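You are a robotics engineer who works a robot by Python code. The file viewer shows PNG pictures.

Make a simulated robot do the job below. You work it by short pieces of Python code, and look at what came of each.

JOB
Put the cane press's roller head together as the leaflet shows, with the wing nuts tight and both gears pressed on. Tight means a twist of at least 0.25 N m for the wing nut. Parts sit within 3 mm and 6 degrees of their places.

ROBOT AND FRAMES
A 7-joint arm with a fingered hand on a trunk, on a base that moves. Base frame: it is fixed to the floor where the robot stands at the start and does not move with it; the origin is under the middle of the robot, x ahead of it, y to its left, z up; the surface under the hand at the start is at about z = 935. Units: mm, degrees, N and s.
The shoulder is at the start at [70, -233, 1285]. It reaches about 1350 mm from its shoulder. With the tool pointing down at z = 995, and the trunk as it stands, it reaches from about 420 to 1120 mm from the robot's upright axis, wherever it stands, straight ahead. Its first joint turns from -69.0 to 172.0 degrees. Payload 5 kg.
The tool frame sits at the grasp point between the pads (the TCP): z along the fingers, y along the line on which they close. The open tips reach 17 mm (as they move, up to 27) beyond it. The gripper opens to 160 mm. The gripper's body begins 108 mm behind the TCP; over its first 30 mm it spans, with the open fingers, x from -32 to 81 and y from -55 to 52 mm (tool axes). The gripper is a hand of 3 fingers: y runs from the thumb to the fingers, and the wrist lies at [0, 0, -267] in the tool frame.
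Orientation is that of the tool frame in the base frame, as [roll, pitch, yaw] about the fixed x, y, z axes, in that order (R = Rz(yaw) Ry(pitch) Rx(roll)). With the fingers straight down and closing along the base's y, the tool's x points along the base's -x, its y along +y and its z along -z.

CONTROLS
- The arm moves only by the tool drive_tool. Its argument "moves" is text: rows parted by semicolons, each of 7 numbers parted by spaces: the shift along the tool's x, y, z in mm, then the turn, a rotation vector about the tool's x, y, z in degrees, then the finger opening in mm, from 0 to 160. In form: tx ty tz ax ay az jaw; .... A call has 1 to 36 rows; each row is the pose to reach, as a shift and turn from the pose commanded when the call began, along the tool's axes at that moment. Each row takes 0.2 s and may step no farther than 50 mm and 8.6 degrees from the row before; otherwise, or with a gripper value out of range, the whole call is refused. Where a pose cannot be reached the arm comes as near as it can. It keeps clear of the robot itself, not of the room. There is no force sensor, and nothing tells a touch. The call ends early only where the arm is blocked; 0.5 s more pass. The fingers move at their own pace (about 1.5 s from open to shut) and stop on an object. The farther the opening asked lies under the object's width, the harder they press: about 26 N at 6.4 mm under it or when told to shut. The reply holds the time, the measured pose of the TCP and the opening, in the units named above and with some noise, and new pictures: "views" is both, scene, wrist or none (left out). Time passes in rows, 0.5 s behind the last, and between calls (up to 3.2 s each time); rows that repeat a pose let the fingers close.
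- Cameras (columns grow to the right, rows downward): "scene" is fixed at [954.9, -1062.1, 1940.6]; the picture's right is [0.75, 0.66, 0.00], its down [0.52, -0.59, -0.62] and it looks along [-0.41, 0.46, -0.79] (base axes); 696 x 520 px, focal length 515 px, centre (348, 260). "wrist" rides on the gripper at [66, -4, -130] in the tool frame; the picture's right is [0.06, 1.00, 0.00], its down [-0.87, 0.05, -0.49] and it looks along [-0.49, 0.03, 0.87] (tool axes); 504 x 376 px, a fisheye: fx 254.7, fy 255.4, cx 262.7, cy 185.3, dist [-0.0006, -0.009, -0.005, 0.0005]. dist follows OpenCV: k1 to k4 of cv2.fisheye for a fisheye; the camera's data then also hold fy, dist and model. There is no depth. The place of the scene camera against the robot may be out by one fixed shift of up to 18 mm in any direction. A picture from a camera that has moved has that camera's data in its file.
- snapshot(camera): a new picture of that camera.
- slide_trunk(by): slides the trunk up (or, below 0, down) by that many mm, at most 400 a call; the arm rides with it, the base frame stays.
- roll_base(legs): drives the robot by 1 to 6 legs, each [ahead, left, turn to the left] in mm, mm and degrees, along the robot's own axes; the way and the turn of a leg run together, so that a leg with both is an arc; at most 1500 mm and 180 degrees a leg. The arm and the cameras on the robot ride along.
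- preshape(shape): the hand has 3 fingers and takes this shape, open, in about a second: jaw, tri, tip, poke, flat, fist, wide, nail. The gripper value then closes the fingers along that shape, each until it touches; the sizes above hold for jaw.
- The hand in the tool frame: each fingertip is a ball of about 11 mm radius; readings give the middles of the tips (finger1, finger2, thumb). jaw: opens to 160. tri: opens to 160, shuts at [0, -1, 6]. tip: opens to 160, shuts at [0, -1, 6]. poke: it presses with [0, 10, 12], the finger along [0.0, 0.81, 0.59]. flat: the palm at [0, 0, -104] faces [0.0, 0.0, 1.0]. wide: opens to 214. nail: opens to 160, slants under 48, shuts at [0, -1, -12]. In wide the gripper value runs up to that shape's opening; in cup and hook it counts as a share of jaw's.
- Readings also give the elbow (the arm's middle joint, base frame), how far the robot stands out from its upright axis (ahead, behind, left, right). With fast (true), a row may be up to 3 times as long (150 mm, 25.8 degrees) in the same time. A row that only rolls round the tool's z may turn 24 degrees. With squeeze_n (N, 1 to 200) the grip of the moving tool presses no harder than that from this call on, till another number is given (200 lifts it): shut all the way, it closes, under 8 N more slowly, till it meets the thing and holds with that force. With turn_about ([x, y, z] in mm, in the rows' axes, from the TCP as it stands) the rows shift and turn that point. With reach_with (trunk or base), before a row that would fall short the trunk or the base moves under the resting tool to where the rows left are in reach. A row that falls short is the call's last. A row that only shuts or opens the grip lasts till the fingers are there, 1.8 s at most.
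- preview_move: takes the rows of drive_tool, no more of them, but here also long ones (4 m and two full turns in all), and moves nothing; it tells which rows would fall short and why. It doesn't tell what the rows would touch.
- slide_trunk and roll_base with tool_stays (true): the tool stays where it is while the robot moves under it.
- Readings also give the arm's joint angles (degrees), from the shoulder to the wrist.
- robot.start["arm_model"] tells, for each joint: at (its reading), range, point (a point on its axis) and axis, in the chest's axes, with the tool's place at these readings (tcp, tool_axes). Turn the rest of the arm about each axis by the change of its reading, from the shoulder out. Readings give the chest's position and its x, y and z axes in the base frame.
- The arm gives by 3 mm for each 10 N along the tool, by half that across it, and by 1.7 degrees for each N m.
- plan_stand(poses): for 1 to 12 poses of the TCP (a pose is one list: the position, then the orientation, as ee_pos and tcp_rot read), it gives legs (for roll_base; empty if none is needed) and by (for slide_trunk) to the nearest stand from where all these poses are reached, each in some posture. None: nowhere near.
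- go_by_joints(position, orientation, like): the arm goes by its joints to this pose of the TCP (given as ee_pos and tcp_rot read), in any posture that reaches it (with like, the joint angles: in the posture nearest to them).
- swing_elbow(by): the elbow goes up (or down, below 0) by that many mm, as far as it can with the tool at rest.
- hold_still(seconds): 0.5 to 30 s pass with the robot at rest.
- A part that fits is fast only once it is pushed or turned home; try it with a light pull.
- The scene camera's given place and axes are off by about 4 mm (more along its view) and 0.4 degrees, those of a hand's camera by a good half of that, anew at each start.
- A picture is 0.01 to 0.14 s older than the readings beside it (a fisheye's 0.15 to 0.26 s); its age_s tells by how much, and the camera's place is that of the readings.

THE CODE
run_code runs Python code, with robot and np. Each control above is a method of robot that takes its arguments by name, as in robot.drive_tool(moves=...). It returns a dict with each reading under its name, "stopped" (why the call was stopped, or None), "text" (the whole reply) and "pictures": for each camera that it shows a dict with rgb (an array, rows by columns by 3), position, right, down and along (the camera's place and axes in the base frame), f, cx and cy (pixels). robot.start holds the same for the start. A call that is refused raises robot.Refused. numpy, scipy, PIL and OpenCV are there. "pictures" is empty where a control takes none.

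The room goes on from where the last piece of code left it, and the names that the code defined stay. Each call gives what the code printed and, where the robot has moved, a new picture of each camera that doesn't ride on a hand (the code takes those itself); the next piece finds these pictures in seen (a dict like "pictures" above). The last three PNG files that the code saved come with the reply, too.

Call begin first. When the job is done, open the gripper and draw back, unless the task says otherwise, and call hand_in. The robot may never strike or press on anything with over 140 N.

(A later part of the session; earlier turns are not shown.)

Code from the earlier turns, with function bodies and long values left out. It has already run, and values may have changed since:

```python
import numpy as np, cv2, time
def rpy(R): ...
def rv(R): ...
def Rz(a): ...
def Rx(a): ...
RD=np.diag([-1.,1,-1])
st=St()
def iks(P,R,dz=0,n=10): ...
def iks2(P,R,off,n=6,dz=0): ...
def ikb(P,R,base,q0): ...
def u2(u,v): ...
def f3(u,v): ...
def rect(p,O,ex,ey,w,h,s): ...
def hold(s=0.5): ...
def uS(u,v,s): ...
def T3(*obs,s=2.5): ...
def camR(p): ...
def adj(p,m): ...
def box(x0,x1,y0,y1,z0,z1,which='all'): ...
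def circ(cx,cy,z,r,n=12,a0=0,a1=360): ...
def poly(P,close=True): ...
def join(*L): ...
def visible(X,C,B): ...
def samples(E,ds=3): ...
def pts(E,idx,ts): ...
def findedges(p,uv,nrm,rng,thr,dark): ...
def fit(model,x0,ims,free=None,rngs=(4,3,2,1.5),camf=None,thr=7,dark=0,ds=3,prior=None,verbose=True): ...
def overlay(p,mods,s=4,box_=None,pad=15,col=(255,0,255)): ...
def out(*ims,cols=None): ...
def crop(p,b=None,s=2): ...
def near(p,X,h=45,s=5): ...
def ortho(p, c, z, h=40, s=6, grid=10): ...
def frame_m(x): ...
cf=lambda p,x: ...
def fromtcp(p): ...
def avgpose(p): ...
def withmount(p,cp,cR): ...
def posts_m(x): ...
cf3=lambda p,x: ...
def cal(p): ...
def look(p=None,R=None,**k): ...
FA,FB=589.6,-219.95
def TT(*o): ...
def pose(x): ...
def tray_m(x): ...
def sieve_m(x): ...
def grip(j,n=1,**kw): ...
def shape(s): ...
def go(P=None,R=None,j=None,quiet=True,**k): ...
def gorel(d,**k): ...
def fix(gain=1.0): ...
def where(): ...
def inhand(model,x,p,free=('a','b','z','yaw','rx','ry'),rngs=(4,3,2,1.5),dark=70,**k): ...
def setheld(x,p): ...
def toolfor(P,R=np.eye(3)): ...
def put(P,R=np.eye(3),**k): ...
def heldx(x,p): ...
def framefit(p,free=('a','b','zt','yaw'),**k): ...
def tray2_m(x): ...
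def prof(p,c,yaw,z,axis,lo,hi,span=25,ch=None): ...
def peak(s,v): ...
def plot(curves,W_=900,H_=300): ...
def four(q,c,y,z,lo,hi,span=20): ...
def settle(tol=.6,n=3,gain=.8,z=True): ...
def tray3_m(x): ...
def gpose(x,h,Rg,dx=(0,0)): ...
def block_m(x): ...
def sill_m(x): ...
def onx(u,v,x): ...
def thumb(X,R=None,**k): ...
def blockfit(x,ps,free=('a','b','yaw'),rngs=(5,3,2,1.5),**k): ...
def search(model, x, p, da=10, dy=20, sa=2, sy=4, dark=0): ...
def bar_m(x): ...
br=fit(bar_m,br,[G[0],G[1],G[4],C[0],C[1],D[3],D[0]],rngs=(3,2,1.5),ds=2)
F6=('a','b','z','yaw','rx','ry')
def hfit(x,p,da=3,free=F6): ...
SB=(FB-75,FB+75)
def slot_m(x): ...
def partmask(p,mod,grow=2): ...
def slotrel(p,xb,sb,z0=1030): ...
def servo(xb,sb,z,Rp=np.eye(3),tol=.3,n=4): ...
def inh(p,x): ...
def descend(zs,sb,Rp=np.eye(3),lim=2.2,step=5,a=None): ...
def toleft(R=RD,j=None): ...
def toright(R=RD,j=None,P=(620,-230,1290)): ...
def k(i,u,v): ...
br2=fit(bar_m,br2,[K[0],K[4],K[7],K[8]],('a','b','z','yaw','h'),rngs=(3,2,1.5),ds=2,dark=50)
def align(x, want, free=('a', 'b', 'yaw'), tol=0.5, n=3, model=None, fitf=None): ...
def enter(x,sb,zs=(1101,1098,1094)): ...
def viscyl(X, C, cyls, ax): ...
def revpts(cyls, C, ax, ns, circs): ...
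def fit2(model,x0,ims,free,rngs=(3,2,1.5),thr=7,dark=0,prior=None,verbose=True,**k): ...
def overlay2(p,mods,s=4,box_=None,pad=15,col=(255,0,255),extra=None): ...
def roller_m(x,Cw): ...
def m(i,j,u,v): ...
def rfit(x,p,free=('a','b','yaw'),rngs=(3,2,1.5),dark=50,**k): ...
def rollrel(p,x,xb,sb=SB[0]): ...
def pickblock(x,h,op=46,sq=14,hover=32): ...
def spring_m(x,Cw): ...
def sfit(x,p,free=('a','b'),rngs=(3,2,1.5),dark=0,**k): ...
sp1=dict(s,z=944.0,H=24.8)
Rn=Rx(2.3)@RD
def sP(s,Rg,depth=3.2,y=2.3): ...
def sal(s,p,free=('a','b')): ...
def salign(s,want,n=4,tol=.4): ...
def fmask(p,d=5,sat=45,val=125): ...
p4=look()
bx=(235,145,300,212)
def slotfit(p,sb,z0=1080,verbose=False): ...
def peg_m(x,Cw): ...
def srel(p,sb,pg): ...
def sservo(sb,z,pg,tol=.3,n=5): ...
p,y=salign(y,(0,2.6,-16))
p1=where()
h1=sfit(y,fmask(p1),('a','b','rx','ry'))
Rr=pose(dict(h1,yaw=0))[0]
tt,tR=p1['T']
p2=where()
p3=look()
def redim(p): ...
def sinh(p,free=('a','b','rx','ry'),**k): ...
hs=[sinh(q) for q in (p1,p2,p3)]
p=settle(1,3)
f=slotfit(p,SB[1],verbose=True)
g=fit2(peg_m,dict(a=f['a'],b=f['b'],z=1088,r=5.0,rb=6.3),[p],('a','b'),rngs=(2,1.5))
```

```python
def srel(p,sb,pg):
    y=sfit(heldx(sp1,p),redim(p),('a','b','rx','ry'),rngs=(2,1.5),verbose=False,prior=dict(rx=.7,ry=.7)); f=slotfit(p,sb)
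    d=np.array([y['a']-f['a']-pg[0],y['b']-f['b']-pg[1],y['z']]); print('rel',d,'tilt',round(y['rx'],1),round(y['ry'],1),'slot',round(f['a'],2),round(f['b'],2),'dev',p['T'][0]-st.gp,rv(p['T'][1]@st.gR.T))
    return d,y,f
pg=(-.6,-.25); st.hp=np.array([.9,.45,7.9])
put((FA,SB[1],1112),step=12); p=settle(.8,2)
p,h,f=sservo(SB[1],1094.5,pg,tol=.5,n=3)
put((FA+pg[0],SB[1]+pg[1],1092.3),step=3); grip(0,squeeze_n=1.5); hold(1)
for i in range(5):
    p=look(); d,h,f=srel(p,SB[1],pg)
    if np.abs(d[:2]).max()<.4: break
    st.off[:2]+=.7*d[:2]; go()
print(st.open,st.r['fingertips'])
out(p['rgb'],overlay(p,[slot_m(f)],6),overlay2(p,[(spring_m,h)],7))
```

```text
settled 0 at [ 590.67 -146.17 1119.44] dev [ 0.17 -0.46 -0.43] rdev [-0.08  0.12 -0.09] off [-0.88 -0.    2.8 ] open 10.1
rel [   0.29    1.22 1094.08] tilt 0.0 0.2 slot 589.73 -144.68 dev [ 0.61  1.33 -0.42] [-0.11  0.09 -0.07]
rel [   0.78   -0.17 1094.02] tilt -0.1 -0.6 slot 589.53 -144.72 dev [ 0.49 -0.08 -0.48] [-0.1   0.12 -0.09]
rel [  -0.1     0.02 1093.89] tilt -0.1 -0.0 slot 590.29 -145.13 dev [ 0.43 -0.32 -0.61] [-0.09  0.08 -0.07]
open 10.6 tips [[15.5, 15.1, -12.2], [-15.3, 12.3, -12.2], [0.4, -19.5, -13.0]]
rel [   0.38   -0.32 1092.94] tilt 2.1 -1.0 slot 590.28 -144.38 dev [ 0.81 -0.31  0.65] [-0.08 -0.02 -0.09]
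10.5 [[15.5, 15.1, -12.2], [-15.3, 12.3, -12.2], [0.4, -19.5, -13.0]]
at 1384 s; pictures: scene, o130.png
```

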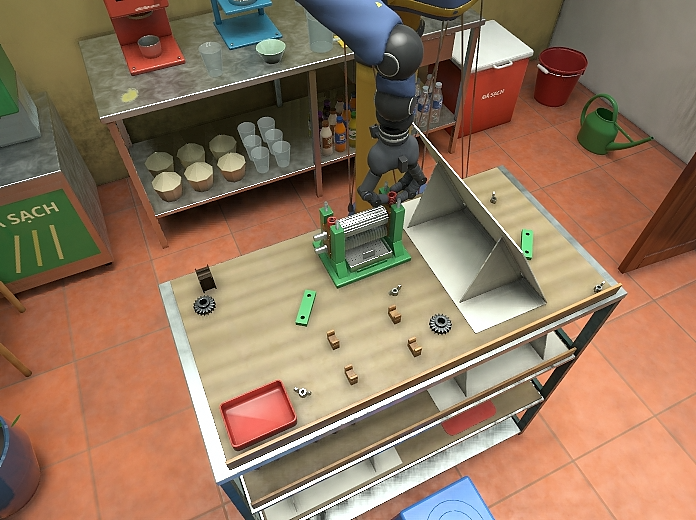

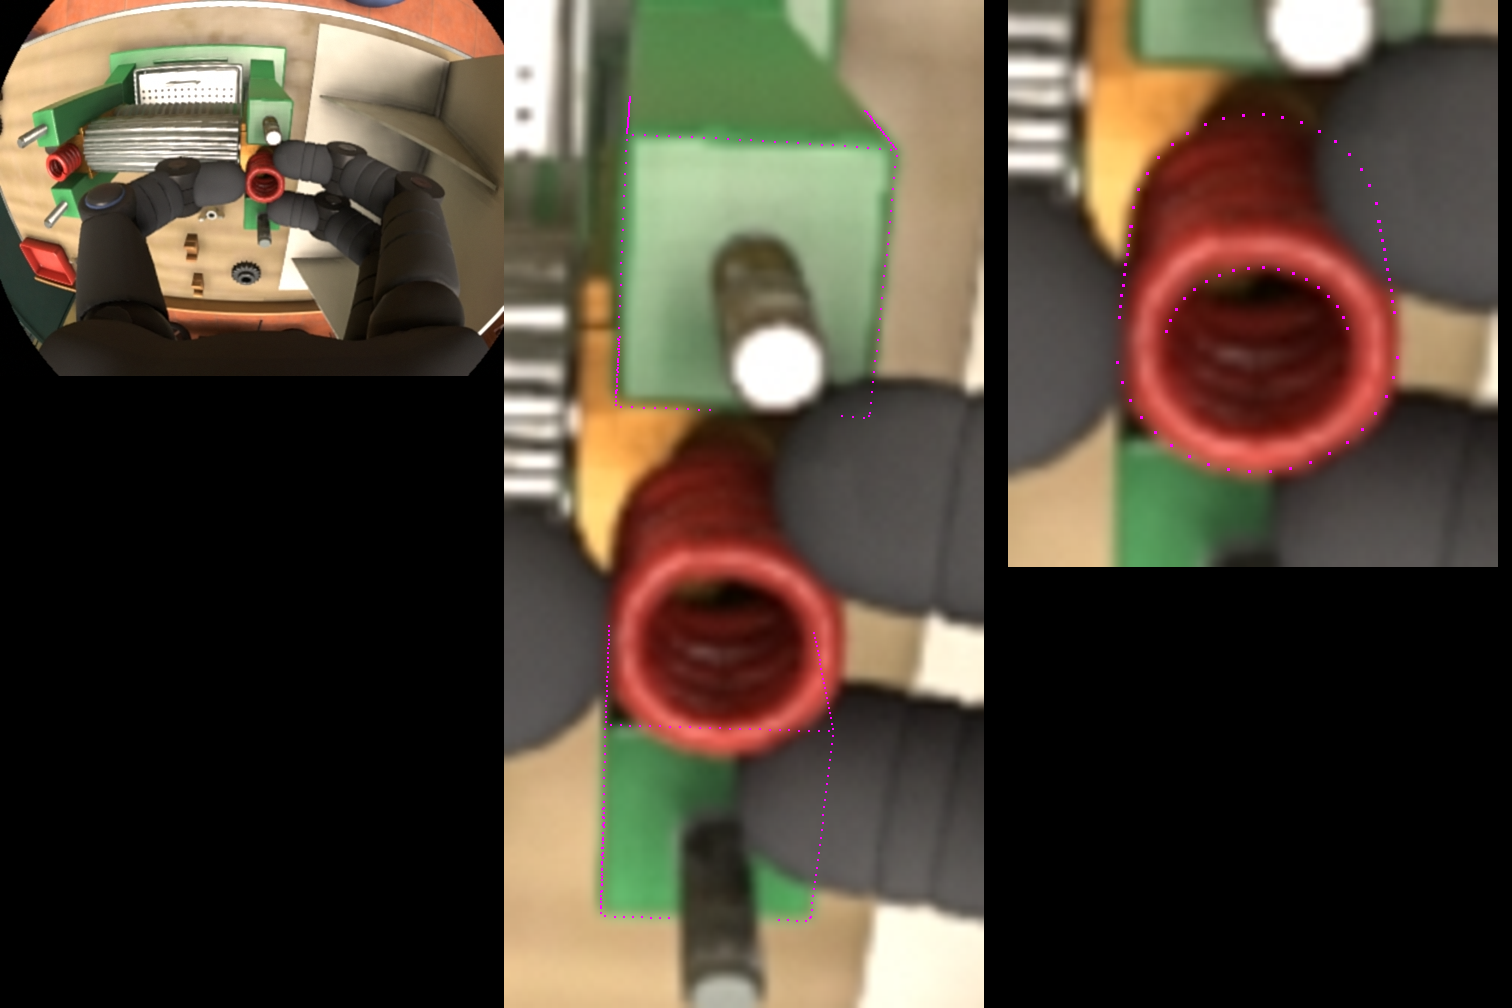

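```python
pg2=(-.6,.2)
for i in range(6):
    p=look(); d,h,f=srel(p,SB[1],pg2)
    if np.abs(d[:2]).max()<.4: break
    st.off[:2]+=.7*d[:2]; go()
if np.abs(d[:2]).max()<.5:
    grip(15); hold(.5)
p1=look()
t=dict(sp1,a=f['a']+pg[0],b=f['b']+pg[1],z=1076.2,rx=0,ry=0)
out(p1['rgb'],overlay2(p1,[(spring_m,t)],7))
```

```text
rel [   0.2    -0.68 1092.94] tilt 2.3 -0.5 slot 590.25 -144.41 dev [ 0.81 -0.31  0.65] [-0.08 -0.02 -0.09]
rel [  -0.57    0.35 1093.18] tilt 1.9 -0.9 slot 590.7 -144.92 dev [0.23 0.35 0.88] [-0.05  0.11 -0.09]
rel [  -0.4     0.   1093.18] tilt 2.1 -0.7 slot 590.49 -144.72 dev [0.29 0.13 0.87] [-0.01  0.21 -0.03]
rel [  -0.54   -0.01 1093.18] tilt 2.2 -0.4 slot 590.53 -144.75 dev [0.32 0.09 0.87] [-0.01  0.21 -0.03]
rel [  -0.38    0.35 1092.98] tilt 2.3 -0.1 slot 590.67 -144.82 dev [0.63 0.37 0.68] [ 0.    0.11 -0.09]
open 14.1 tips [[14.7, 16.5, -12.5], [-15.6, 14.9, -11.8], [0.1, -21.7, -12.4]]
at 1390 s; pictures: scene, o131.png
```

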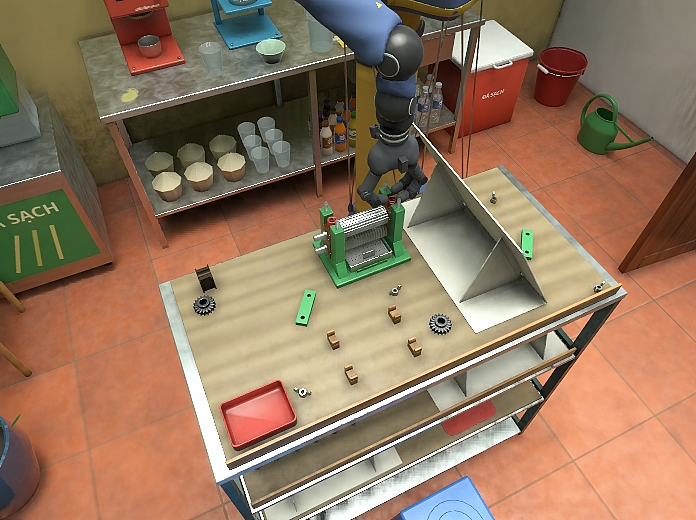

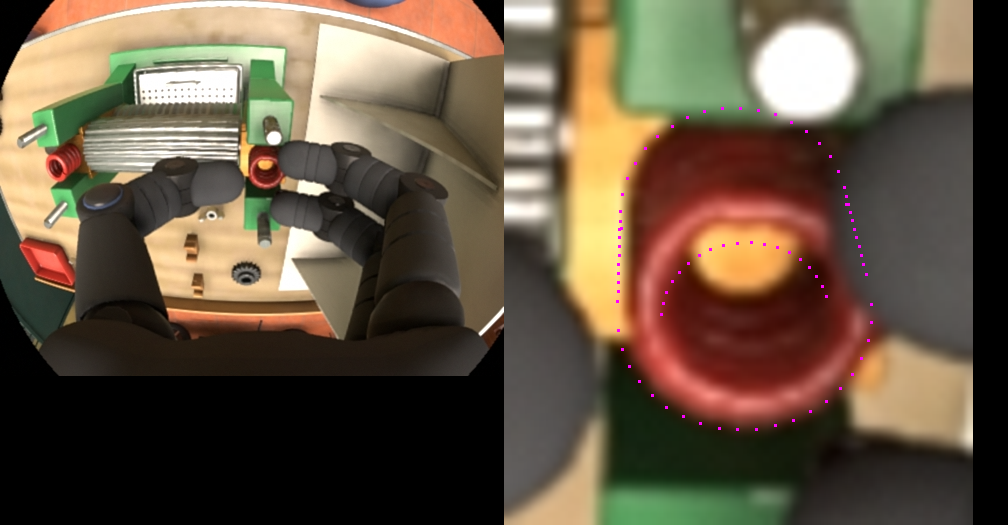

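```python
gorel((0,0,15),step=5); grip(44,squeeze_n=200); gorel((0,-20,30),step=15); go((FA,-220,1150),RD); p=look()
ts=[dict(sp1,a=FA+dp[0],b=sb+dp[1],z=1076.2,rx=0,ry=0) for sb,dp in zip(SB,((0,.5),(-.6,-.25)))]
fr=framefit([p]) if False else None
for t in ts: y=sfit(t,redim(p),('a','b','z'),verbose=True,prior=dict(a=.5,b=.5))
print(br,br2)
out(p['rgb'],*[overlay2(p,[(spring_m,t)],8) for t in ts])
```

```text
open 42.1 tips [[15.4, 32.0, -10.9], [-14.1, 31.7, -12.5], [-0.1, -34.6, -13.0]]
{'a': 589.2, 'b': -293.36, 'z': 1080.19} n 84 med 0.3
{'a': 593.89, 'b': -138.88, 'z': 1062.47} n 47 med 0.23
{'a': 683.3941469494487, 'b': -405.25720980111134, 'z': 942.9843423223298, 'yaw': -36.30900764962855, 'w': 44.875974923148405, 'l': 12.985504479613988, 'h': 11.080489692371899, 'd': 30.037264649923323, 'r': 4.424090024171671} {'a': 743.9365939882799, 'b': 163.6220443534949, 'z': 944.9956601462612, 'yaw': -39.11227784776248, 'w': 44.875974923148405, 'l': 12.985504479613988, 'h': 10.380036868877882, 'd': 30.037264649923323, 'r': 4.424090024171671}
at 1394 s; pictures: scene, o132.png
```

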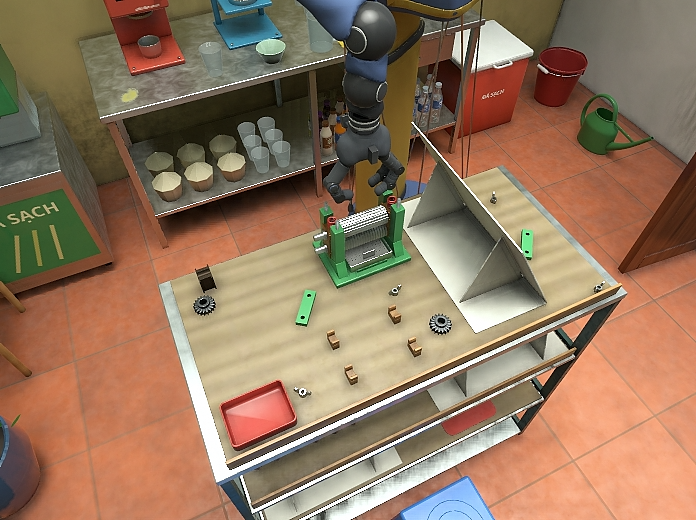

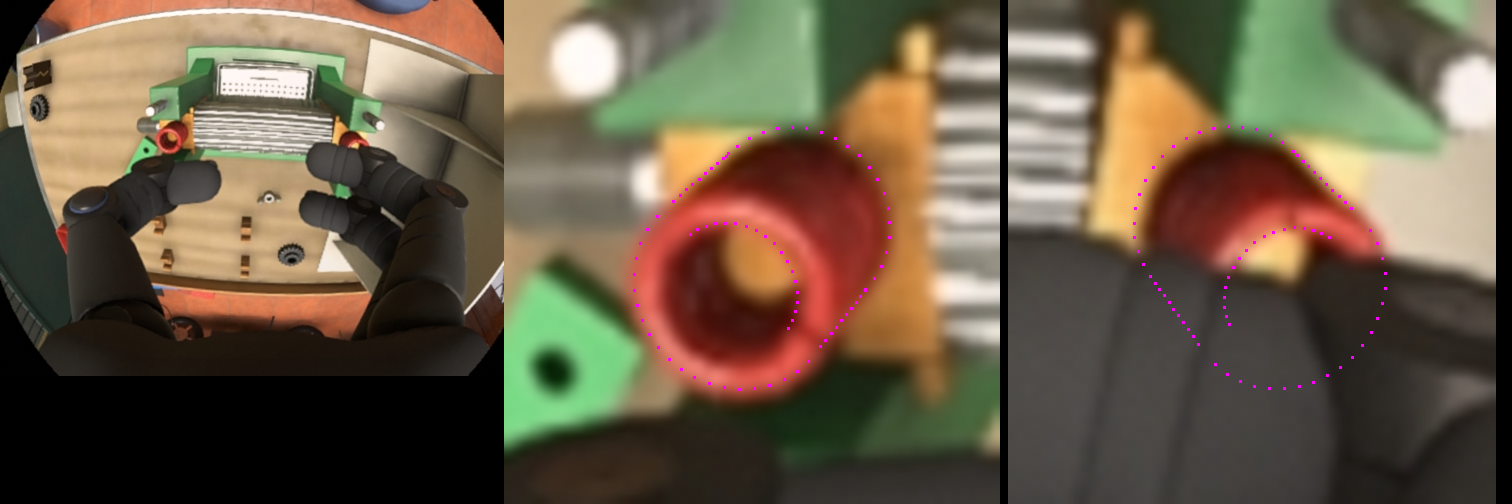

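```python
def barfit(x,p,free=('a','b','yaw'),rngs=(3,2,1.5),dark=0,**k):
    ps=p if isinstance(p,list) else [p]
    return fit(bar_m,dict(dict(rx=0,ry=0),**x),[fmask(q) for q in ps],free,rngs=rngs,ds=1.5,dark=dark,**k)
Rt=Rz(br['yaw'])@Rx(1.5)@RD
go((640,-330,1165)); P=np.array([br['a'],br['b'],942.0])-Rt@[0,-1.3,0]
go(P+[0,0,160],Rt,38); go(P+[0,0,45],step=25); p=settle(.8,3)
y=barfit(search(bar_m,dict(br,z=943.5,rx=0,ry=0),p,4,3,1,1.5),p)
y2=barfit(y,p,('a','b','yaw','w','l','h','d','r'),rngs=(2,1.5))
out(p['rgb'],overlay(p,[bar_m(y2)],5))
```

```text
settled 1 at [ 683.65 -404.43  986.21] dev [-0.52 -0.22 -0.83] rdev [-0.03 -0.19 -0.11] off [1.44 0.84 3.85] open 38.2
{'a': 682.6, 'b': -405.43, 'yaw': -36.49} n 213 med 0.28
{'a': 681.91, 'b': -405.04, 'yaw': -36.45, 'w': 44.28, 'l': 12.6, 'h': 13.2, 'd': 29.69, 'r': 4.84} n 217 med 0.12
at 1400 s; pictures: scene, o133.png
```

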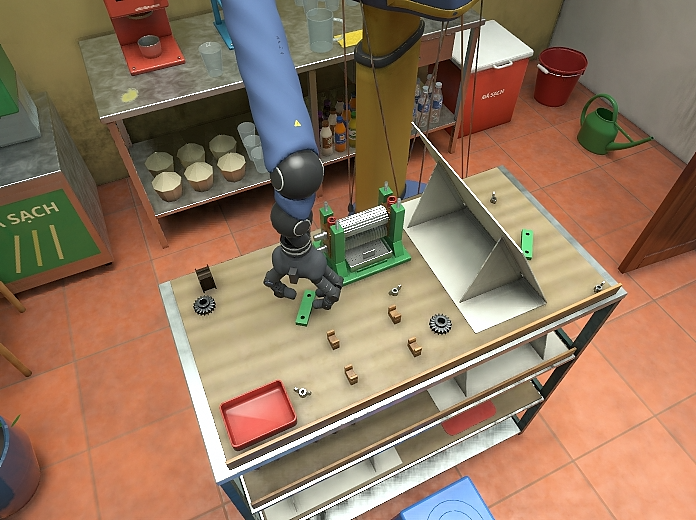

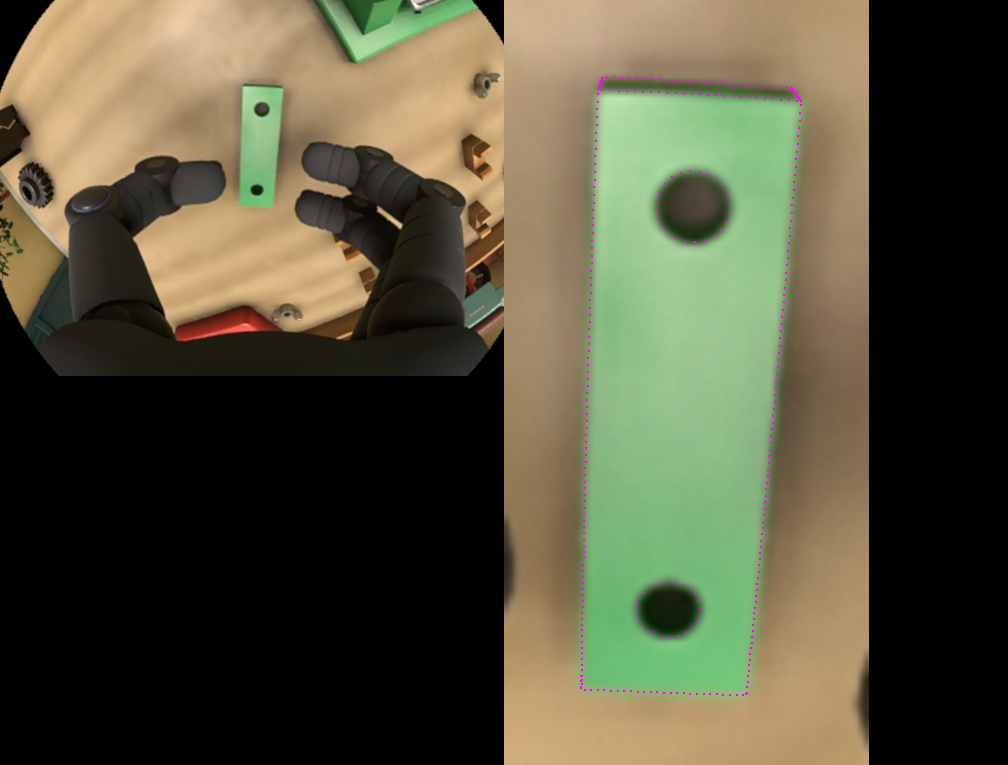

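```python
y=barfit(dict(y2,d=30,h=11.5),p,('a','b','yaw','w','l','z','r'),rngs=(2,1.5))
Rt=Rz(y['yaw'])@Rx(1.5)@RD; P=np.array([y['a'],y['b'],942.0])-Rt@[0,-1.0,0]
go(P+[0,0,15],Rt,step=10); p,y=align(y,(0,-1.0),fitf=lambda x,p,free,rngs,dark,verbose: barfit(x,p,free,rngs,0,verbose=verbose))
for dz in (5,2,0,-1.5,-3):
    go(P+[0,0,dz],step=4); p=where()
    if p['T'][0][2]-st.gp[2]>2.0: break
y2=barfit(y,p,('a','b','yaw','z','h'),rngs=(2,1.5)); print(st.r['fingertips'])
out(p['rgb'],overlay(p,[bar_m(y2)],5))
```

```text
{'a': 682.46, 'b': -405.37, 'yaw': -36.45, 'w': 44.81, 'l': 12.73, 'z': 943.54, 'r': 4.89} n 214 med 0.14
part in tool [-0.38 -0.36 12.02] dz -1.46
part in tool [ 0.   -1.41 12.59] dz -0.87
at [ 683.02 -403.23  945.69] dev [-0.03  1.34 -1.34] rdev [-0.01  0.04  0.1 ] open 38.2 q [58, 103, -104, 79, -45, 15, 49]
at [ 683.05 -405.33  943.66] dev [-0.01 -0.77 -0.36] rdev [-0.17  0.08 -0.01] open 38.3 q [58, 103, -105, 78, -44, 15, 49]
at [ 682.94 -406.04  942.24] dev [-0.12 -1.47  0.22] rdev [-0.27  0.28  0.01] open 38.8 q [58, 102, -105, 78, -45, 15, 49]
at [ 682.36 -405.2   942.7 ] dev [-0.7  -0.64  2.18] rdev [-0.47  0.28 -0.1 ] open 38.8 q [58, 102, -104, 78, -45, 15, 49]
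{'a': 682.79, 'b': -405.1, 'yaw': -36.49, 'z': 954.83, 'h': 0.31} n 193 med 0.19
[[14.6, 29.9, -11.6], [-15.9, 29.5, -12.3], [-0.1, -30.9, -14.3]]
at 1408 s; pictures: scene, o134.png
```

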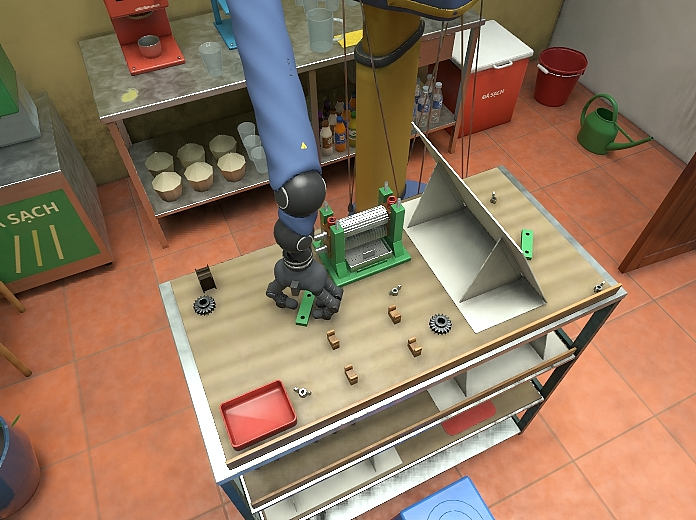

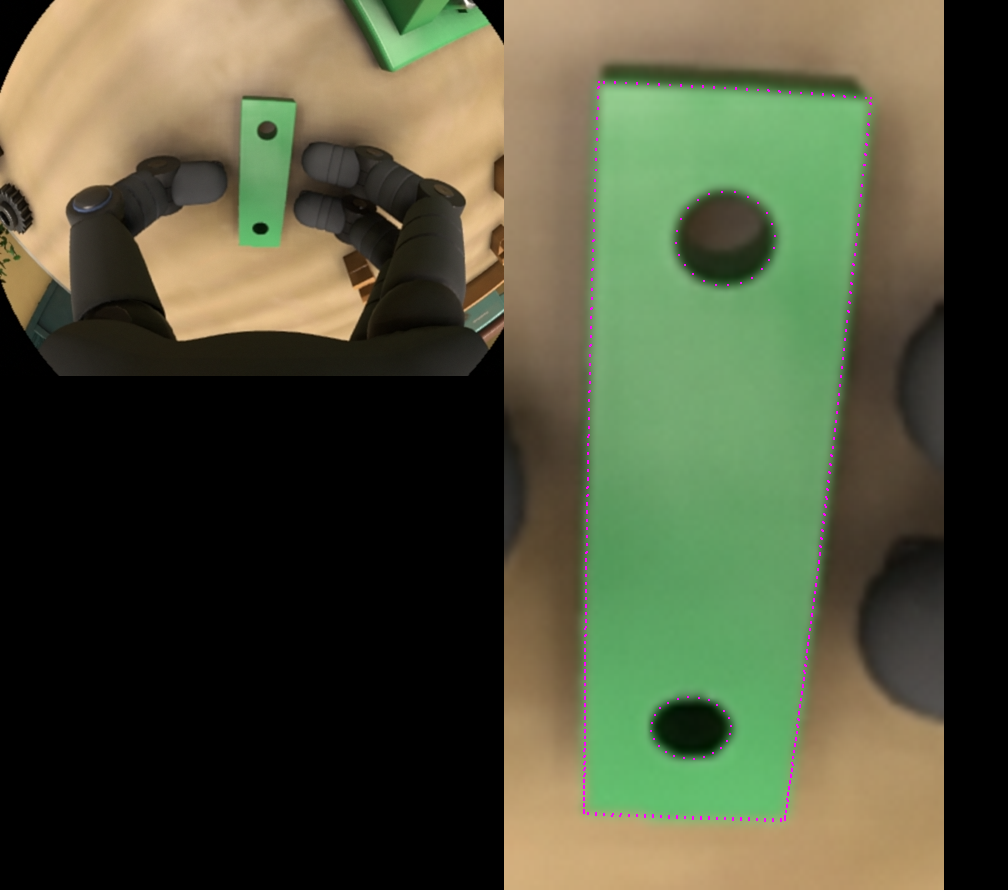

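```python
y=dict(y,a=y2['a'],b=y2['b'],yaw=y2['yaw'],z=943.6,h=11.5)
grip(0,squeeze_n=8); hold(.5); p1=where(); h1=barfit(y,p1,F6,rngs=(2,1.5))
gorel((0,0,7),step=3); p2=where(); h2=barfit(dict(h1,z=h1['z']+4),p2,F6,rngs=(3,2,1.5)); setheld(h2,p2)
def binh(p,x,free=F6):
    y=barfit(heldx(x,p),p,free,rngs=(2,1.5),verbose=False); R,t=pose(y); tt,tR=p['T']
    print('   slip',tR.T@(t-tt)-st.hp,rv(R@(tR@st.hR).T),'open',st.open); return y
hold(5); p3=look(); h3=binh(p3,y); print(st.r['fingertips'])
out(p1['rgb'],overlay(p2,[bar_m(h2)],4),overlay(p3,[bar_m(h3)],4))
```

```text
open 28.5 tips [[15.4, 23.2, -11.5], [-15.7, 21.8, -12.1], [-0.5, -26.7, -14.2]]
at [ 683.73 -404.96  942.5 ] dev [ 0.68 -0.39  1.98] rdev [-0.04  0.03  0.01] open 22.9 q [58, 102, -105, 78, -44, 16, 49]
{'a': 682.16, 'b': -406.65, 'z': 944.41, 'yaw': -36.81, 'rx': -0.95, 'ry': 0.1} n 194 med 0.17
at [ 683.43 -404.87  945.01] dev [ 0.37 -0.3  -2.52] rdev [0.09 0.05 0.05] open 20.7 q [58, 103, -104, 79, -45, 15, 49]
{'a': 681.99, 'b': -406.42, 'z': 945.52, 'yaw': -36.68, 'rx': 0.04, 'ry': 0.06} n 188 med 0.2
held at [ 0.23 -2.09 -0.57] [ 178.5     0.04 -179.73]
   slip [-0.15  0.04 -0.09] [ 0.14 -1.   -0.21] open 20.6
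[[15.1, 20.2, -11.4], [-14.8, 18.5, -11.5], [-0.1, -24.3, -14.3]]
at 1416 s; pictures: scene, o135.png
```

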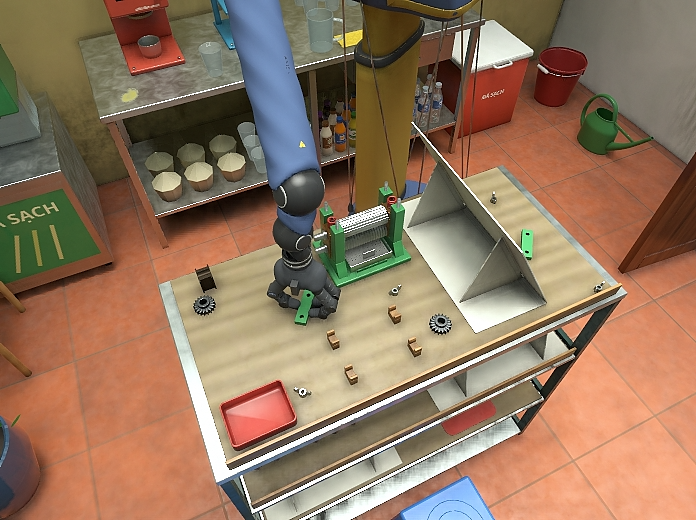

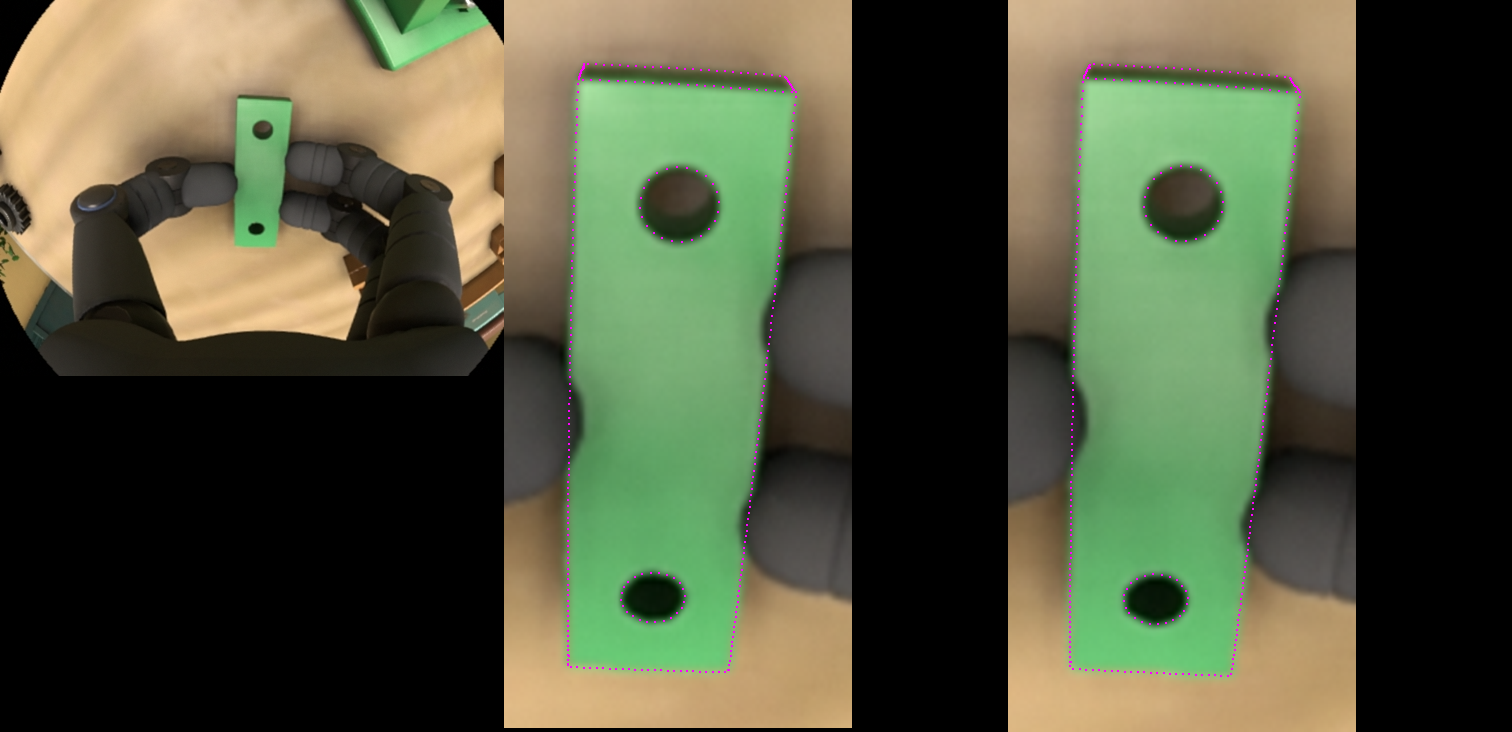

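```python
gorel((0,0,6),step=3); p2=where(); h2=binh(p2,y)
for i in range(3):
    hold(4); p3=look(); h3=binh(p3,y)
print(st.r['fingertips'],h3)
out(overlay(p2,[bar_m(h2)],4),overlay(p3,[bar_m(h3)],4))
```

```text
at [ 683.59 -404.3   951.87] dev [ 0.53  0.27 -1.65] rdev [0.01 0.06 0.01] open 20.6 q [58, 103, -103, 79, -45, 15, 49]
   slip [-0.17  0.03 -0.16] [ 0.34 -1.32 -0.28] open 20.6
   slip [0.1  0.07 0.04] [ 0.7  -0.03 -0.04] open 20.3
   slip [0.1  0.06 0.03] [ 0.69 -0.03 -0.06] open 20.3
   slip [-0.13  0.03 -0.02] [ 0.32 -1.01 -0.34] open 20.2
[[15.1, 20.2, -11.4], [-14.5, 19.1, -11.6], [-0.1, -24.8, -14.3]] {'rx': 0.8282482464372397, 'ry': -0.5829048524567748, 'a': 682.1753483622797, 'b': -405.94195130928244, 'z': 952.3608094452463, 'yaw': -37.05813646633486, 'w': 44.80631960207578, 'l': 12.725042955165383, 'h': 11.5, 'd': 30, 'r': 4.890587413507247}
at 1431 s; pictures: scene, o136.png
```

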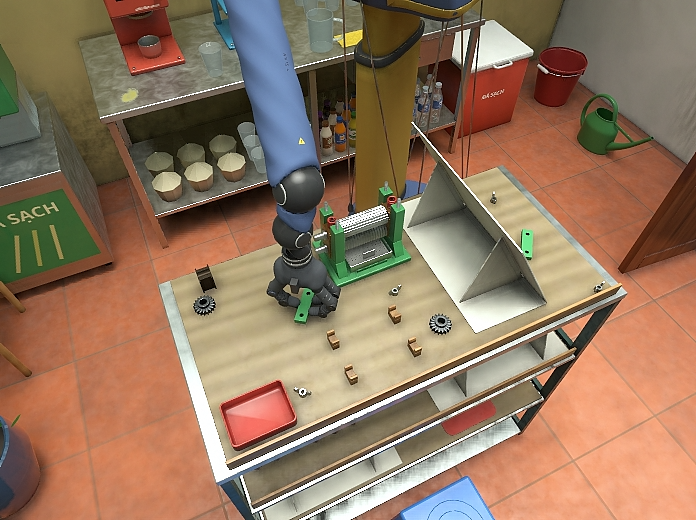

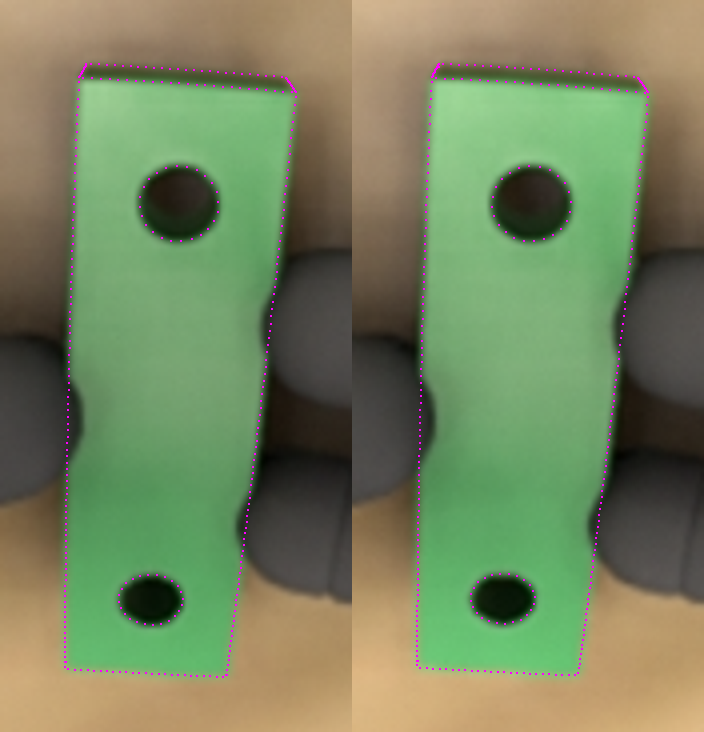

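```python
setheld(dict(h3,rx=.75,ry=-.3),p3); brc=dict(y)
gorel((0,0,40),step=10); put((690,-410,1150),Rz(-20),step=25); put((FA+40,SB[0],1150),step=25); p=settle(1,2); h=binh(p,brc)
def stud_m(x,Cw):
    X=[];T=[]
    for s in x.get('ss',(-1,1)):
        t=np.array([x['a'],x['b'],0])+Rz(x['yaw'])@[s*x['d'],0,0]
        a,b=revpts([(x['r'],x['z0'],x['zt']-1.5)],Cw-t,2,[12],[(x['rt'],x['zt'],20)]); X.append(a+t);T.append(b)
    X=np.vstack(X); return X,np.vstack(T),lambda: np.ones(len(X),bool)
f=slotfit(p,SB[0],verbose=True)
sd=dict(a=f['a'],b=f['b'],yaw=0,d=30,r=4,rt=3.6,zt=1126.5,z0=1104,ss=(-1,))
out(p['rgb'],overlay(p,[slot_m(f),bar_m(h)],5),overlay2(p,[(stud_m,sd)],12))
```

```text
held at [ 0.1  -2.06 -0.59] [ 179.28    0.38 -179.39]
settled 1 at [ 629.2  -293.32 1148.61] dev [-0.47 -0.43 -0.82] rdev [-0.15 -0.04 -0.08] off [-0.31  1.14  2.49] open 20.3
   slip [0.02 0.01 0.62] [-0.58  0.85 -0.08] open 20.3
{'a': 589.65, 'b': -295.52} n 60 med 0.25
at 1437 s; pictures: scene, o137.png
```

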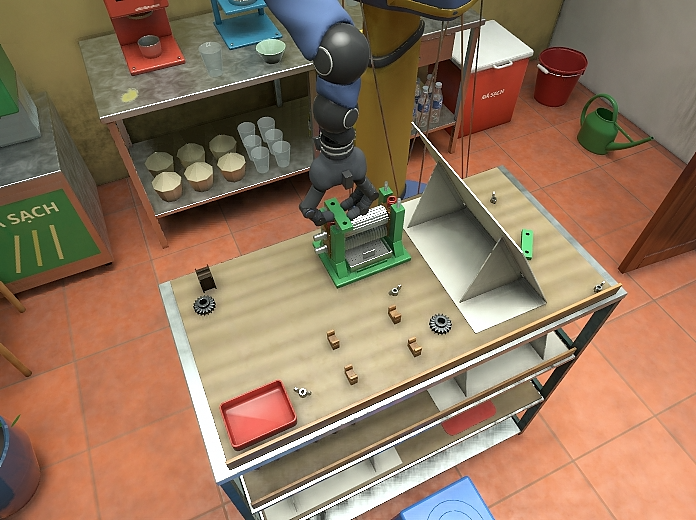

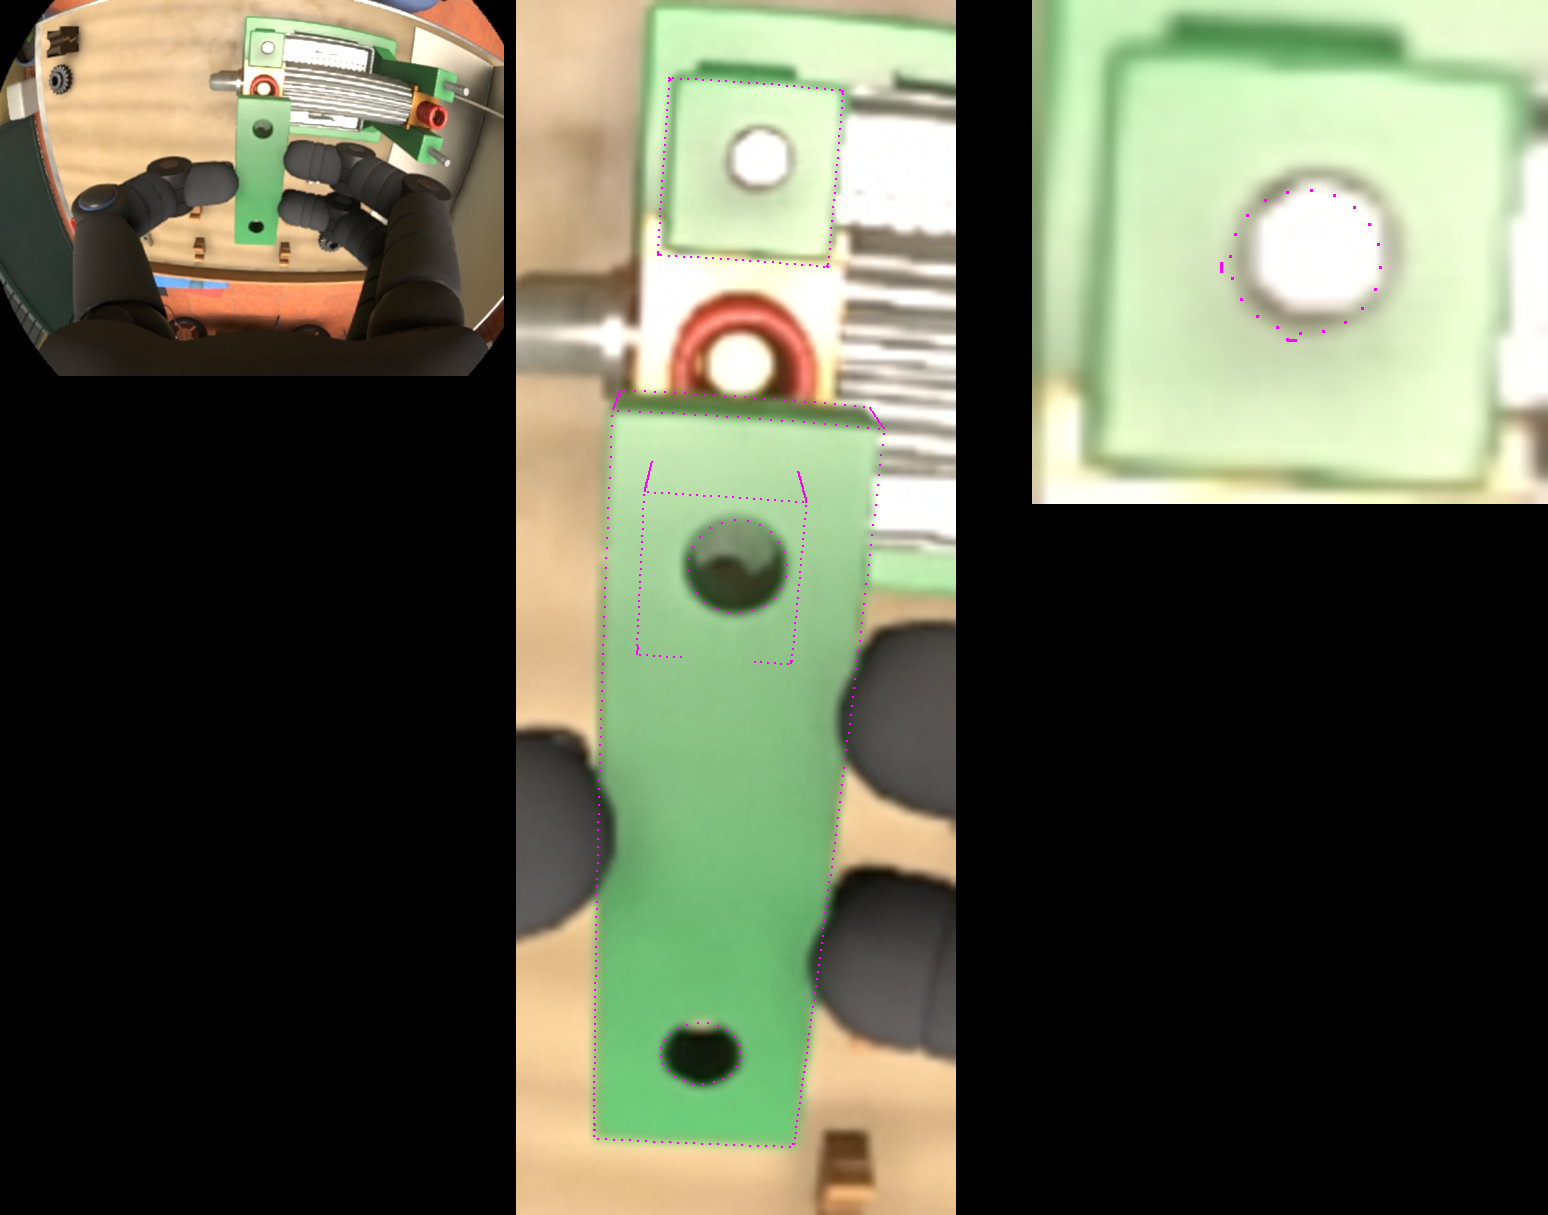

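```python
setheld(h,p)
put((FA,SB[0],1140),step=15); p=settle(.6,2); put((FA,SB[0],1130.5),step=5); p=where(); h=binh(p,brc)
def tipm(x,Cw):
    t=np.array([x['a'],x['b'],x['z']]); X,T=revpts([],Cw-t,2,[],[(x['r'],0,24)]); return X+t,T,lambda: np.ones(len(X),bool)
hc=pose(h)[1]+pose(h)[0]@[-30,0,0]; print('hole',hc)
out(p['rgb'],overlay(p,[bar_m(h),slot_m(dict(f,a=FA,b=SB[0]))],4),overlay2(p,[(tipm,dict(a=hc[0],b=hc[1],z=1126.5,r=3.6)),(tipm,dict(a=hc[0],b=hc[1],z=hc[2],r=4.9))],16,pad=12))
```

```text
held at [ 0.12 -2.05  0.03] [ 178.7    -0.47 -179.3 ]
settled 1 at [ 589.44 -292.34 1140.23] dev [-0.25  0.56  0.15] rdev [ 0.03 -0.09 -0.17] off [-0.94  0.8   2.8 ] open 20.2
at [ 590.39 -292.99 1131.5 ] dev [ 0.7  -0.09  0.92] rdev [ 0.09 -0.03 -0.18] open 20.2 q [59, 120, -86, 108, -62, 8, 21]
   slip [-0.08 -0.06 -0.4 ] [ 0.67 -0.67 -0.09] open 20.2
hole [ 560.37 -294.97 1131.46]
at 1441 s; pictures: scene, o138.png
```

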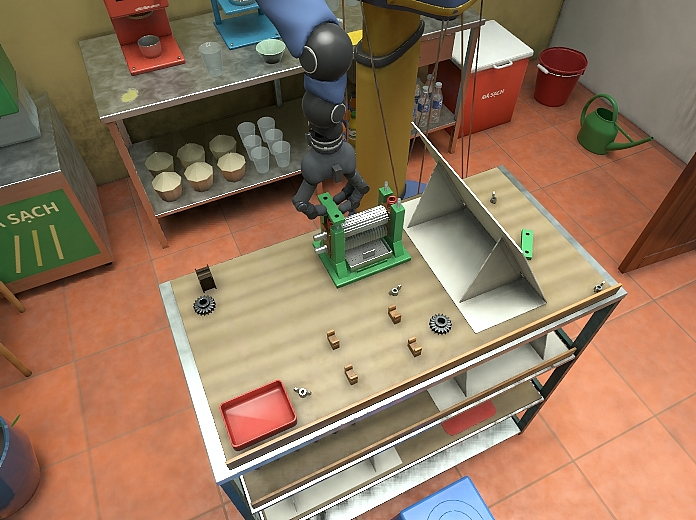

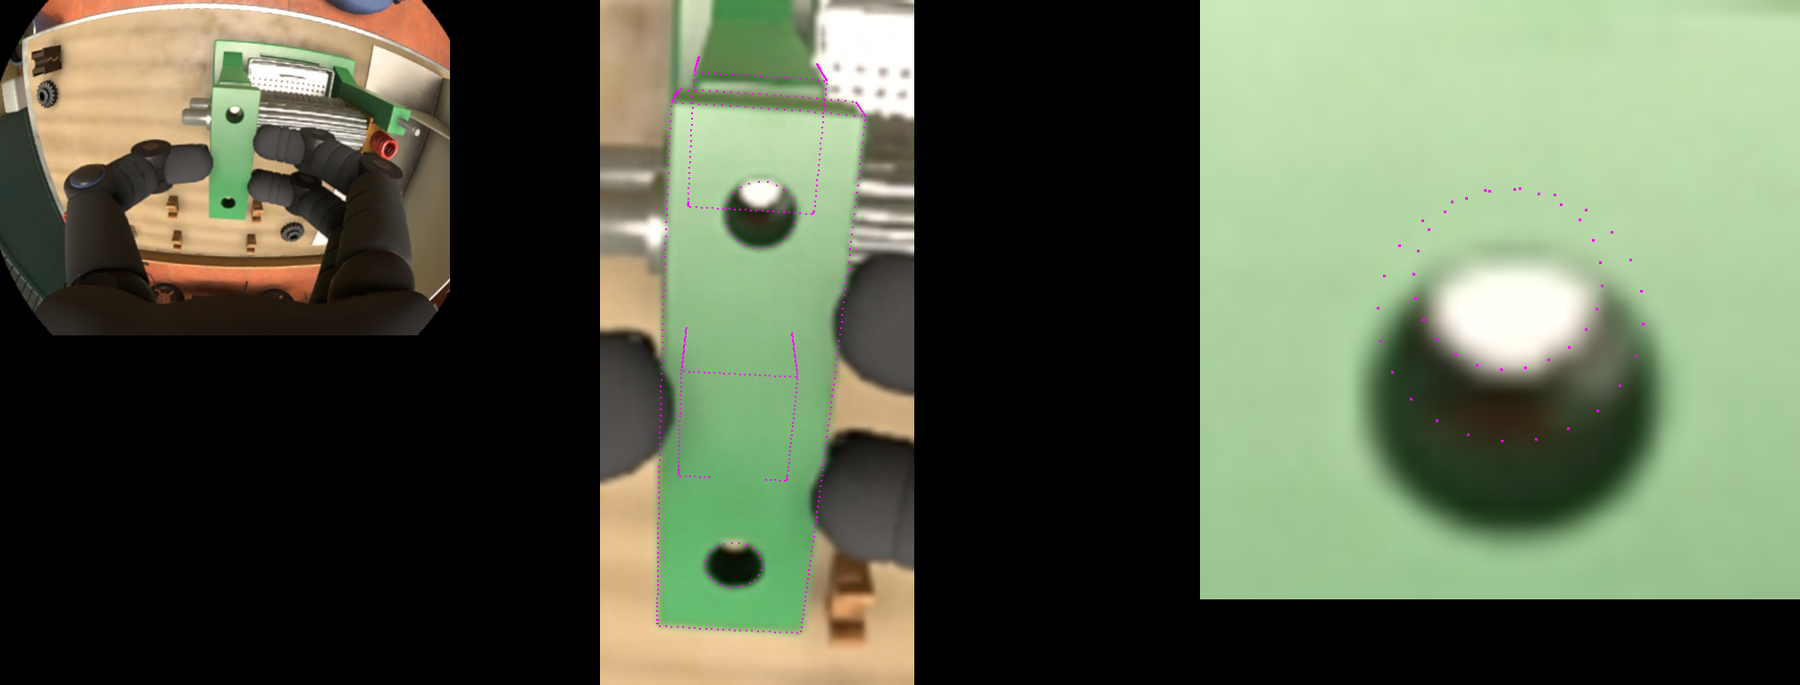

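```python
def holev(p,h):
    hc=pose(h)[1]+pose(h)[0]@[-30,0,0]
    return overlay2(p,[(tipm,dict(a=hc[0],b=hc[1],z=1126.5,r=3.6))],10,pad=14)
ims=[]
for z in (1127.5,1125,1122,1118):
    put((FA,SB[0],z),step=3); p=where(); h=binh(p,brc); ims.append(holev(p,h))
    if h['z']-z>2.3: print('BLOCKED'); break
out(p['rgb'],*ims)
```

```text
at [ 590.09 -292.93 1127.69] dev [ 0.4  -0.02  0.11] rdev [ 0.02 -0.11 -0.22] open 20.2 q [59, 120, -87, 108, -62, 8, 21]
   slip [-0.18 -0.02 -0.16] [ 0.81 -0.84 -0.09] open 20.2
at [ 590.45 -294.1  1124.76] dev [ 0.76 -1.2  -0.32] rdev [ 0.07 -0.05 -0.21] open 20.2 q [59, 120, -87, 108, -61, 8, 21]
   slip [-0.26  0.04 -0.05] [ 1.   -0.93 -0.02] open 20.2
at [ 590.41 -293.92 1121.4 ] dev [ 0.72 -1.02 -0.68] rdev [ 0.08 -0.03 -0.2 ] open 20.0 q [59, 120, -87, 108, -61, 8, 21]
   slip [-0.21  0.03  0.38] [-1.08 -0.1   0.2 ] open 20.0
at [ 591.19 -294.13 1118.11] dev [ 1.49 -1.23  0.03] rdev [ 0.06 -0.05 -0.15] open 20.6 q [59, 120, -88, 108, -60, 7, 21]
   slip [ 0.13  0.08 -0.07] [0.14 0.09 0.06] open 20.6
at 1446 s; pictures: scene, o139.png
```

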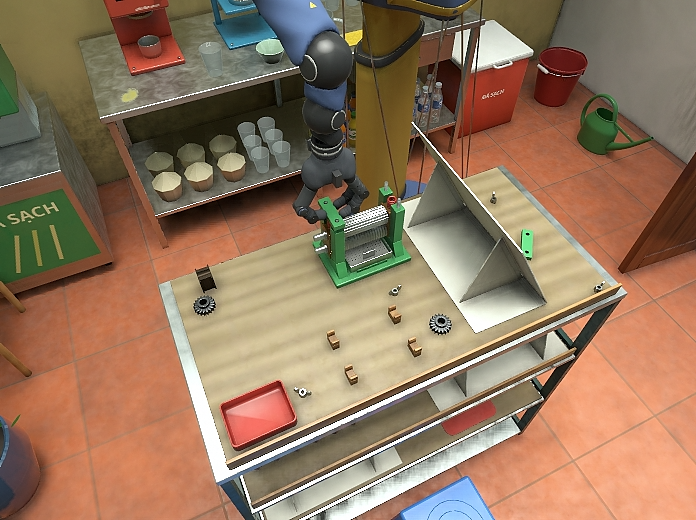

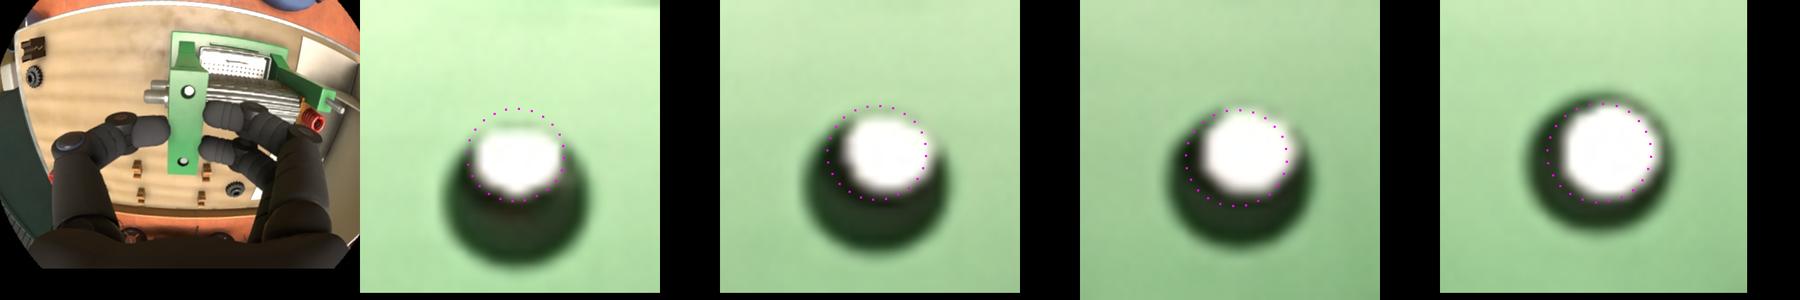

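```python
st.off[1]-=.8; st.off[0]+=.3
for z in (1112,1106,1103,1101,1099.5):
    put((FA,SB[0],z),step=4); p=where(); h=binh(p,brc); print('  bar z',round(h['z'],1),round(h['rx'],1),round(h['ry'],1))
    if h['z']-z>2.0: print('BLOCKED'); break
out(p['rgb'],overlay(p,[bar_m(h)],4))
```

```text
at [ 590.58 -292.64 1112.94] dev [0.89 0.27 0.86] rdev [ 0.03 -0.02 -0.18] open 20.6 q [59, 119, -88, 108, -60, 7, 21]
   slip [ 0.03  0.11 -0.  ] [ 0.58 -0.07 -0.01] open 20.6
  bar z 1112.9 0.6 -0.1
at [ 590.99 -292.25 1105.67] dev [ 1.3   0.66 -0.4 ] rdev [ 0.09 -0.07 -0.17] open 20.6 q [59, 119, -89, 108, -59, 7, 22]
   slip [-0.2   0.08  0.05] [ 0.64 -0.79  0.  ] open 20.6
  bar z 1105.5 0.7 -0.9
at [ 590.37 -291.48 1102.12] dev [ 0.68  1.43 -0.96] rdev [ 0.05  0.02 -0.17] open 20.6 q [59, 119, -89, 108, -59, 7, 22]
   slip [-0.24 -0.07  0.33] [-0.22 -0.73 -0.07] open 20.6
  bar z 1101.7 -0.2 -0.7
at [ 591.65 -292.41 1101.95] dev [1.96 0.5  0.87] rdev [ 0.05 -0.03 -0.16] open 21.0 q [59, 119, -89, 107, -59, 7, 22]
   slip [ 0.03 -0.08 -0.59] [ 0.16  0.15 -0.  ] open 21.0
  bar z 1102.5 0.2 0.1
at [ 591.18 -292.41 1100.99] dev [1.48 0.49 1.42] rdev [ 0.01 -0.12 -0.21] open 20.9 q [59, 119, -89, 107, -59, 7, 22]
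   slip [ 0.08 -0.18 -1.26] [-0.48  0.22 -0.03] open 20.9
  bar z 1102.2 -0.5 0.1
BLOCKED
at 1451 s; pictures: scene, o140.png
```

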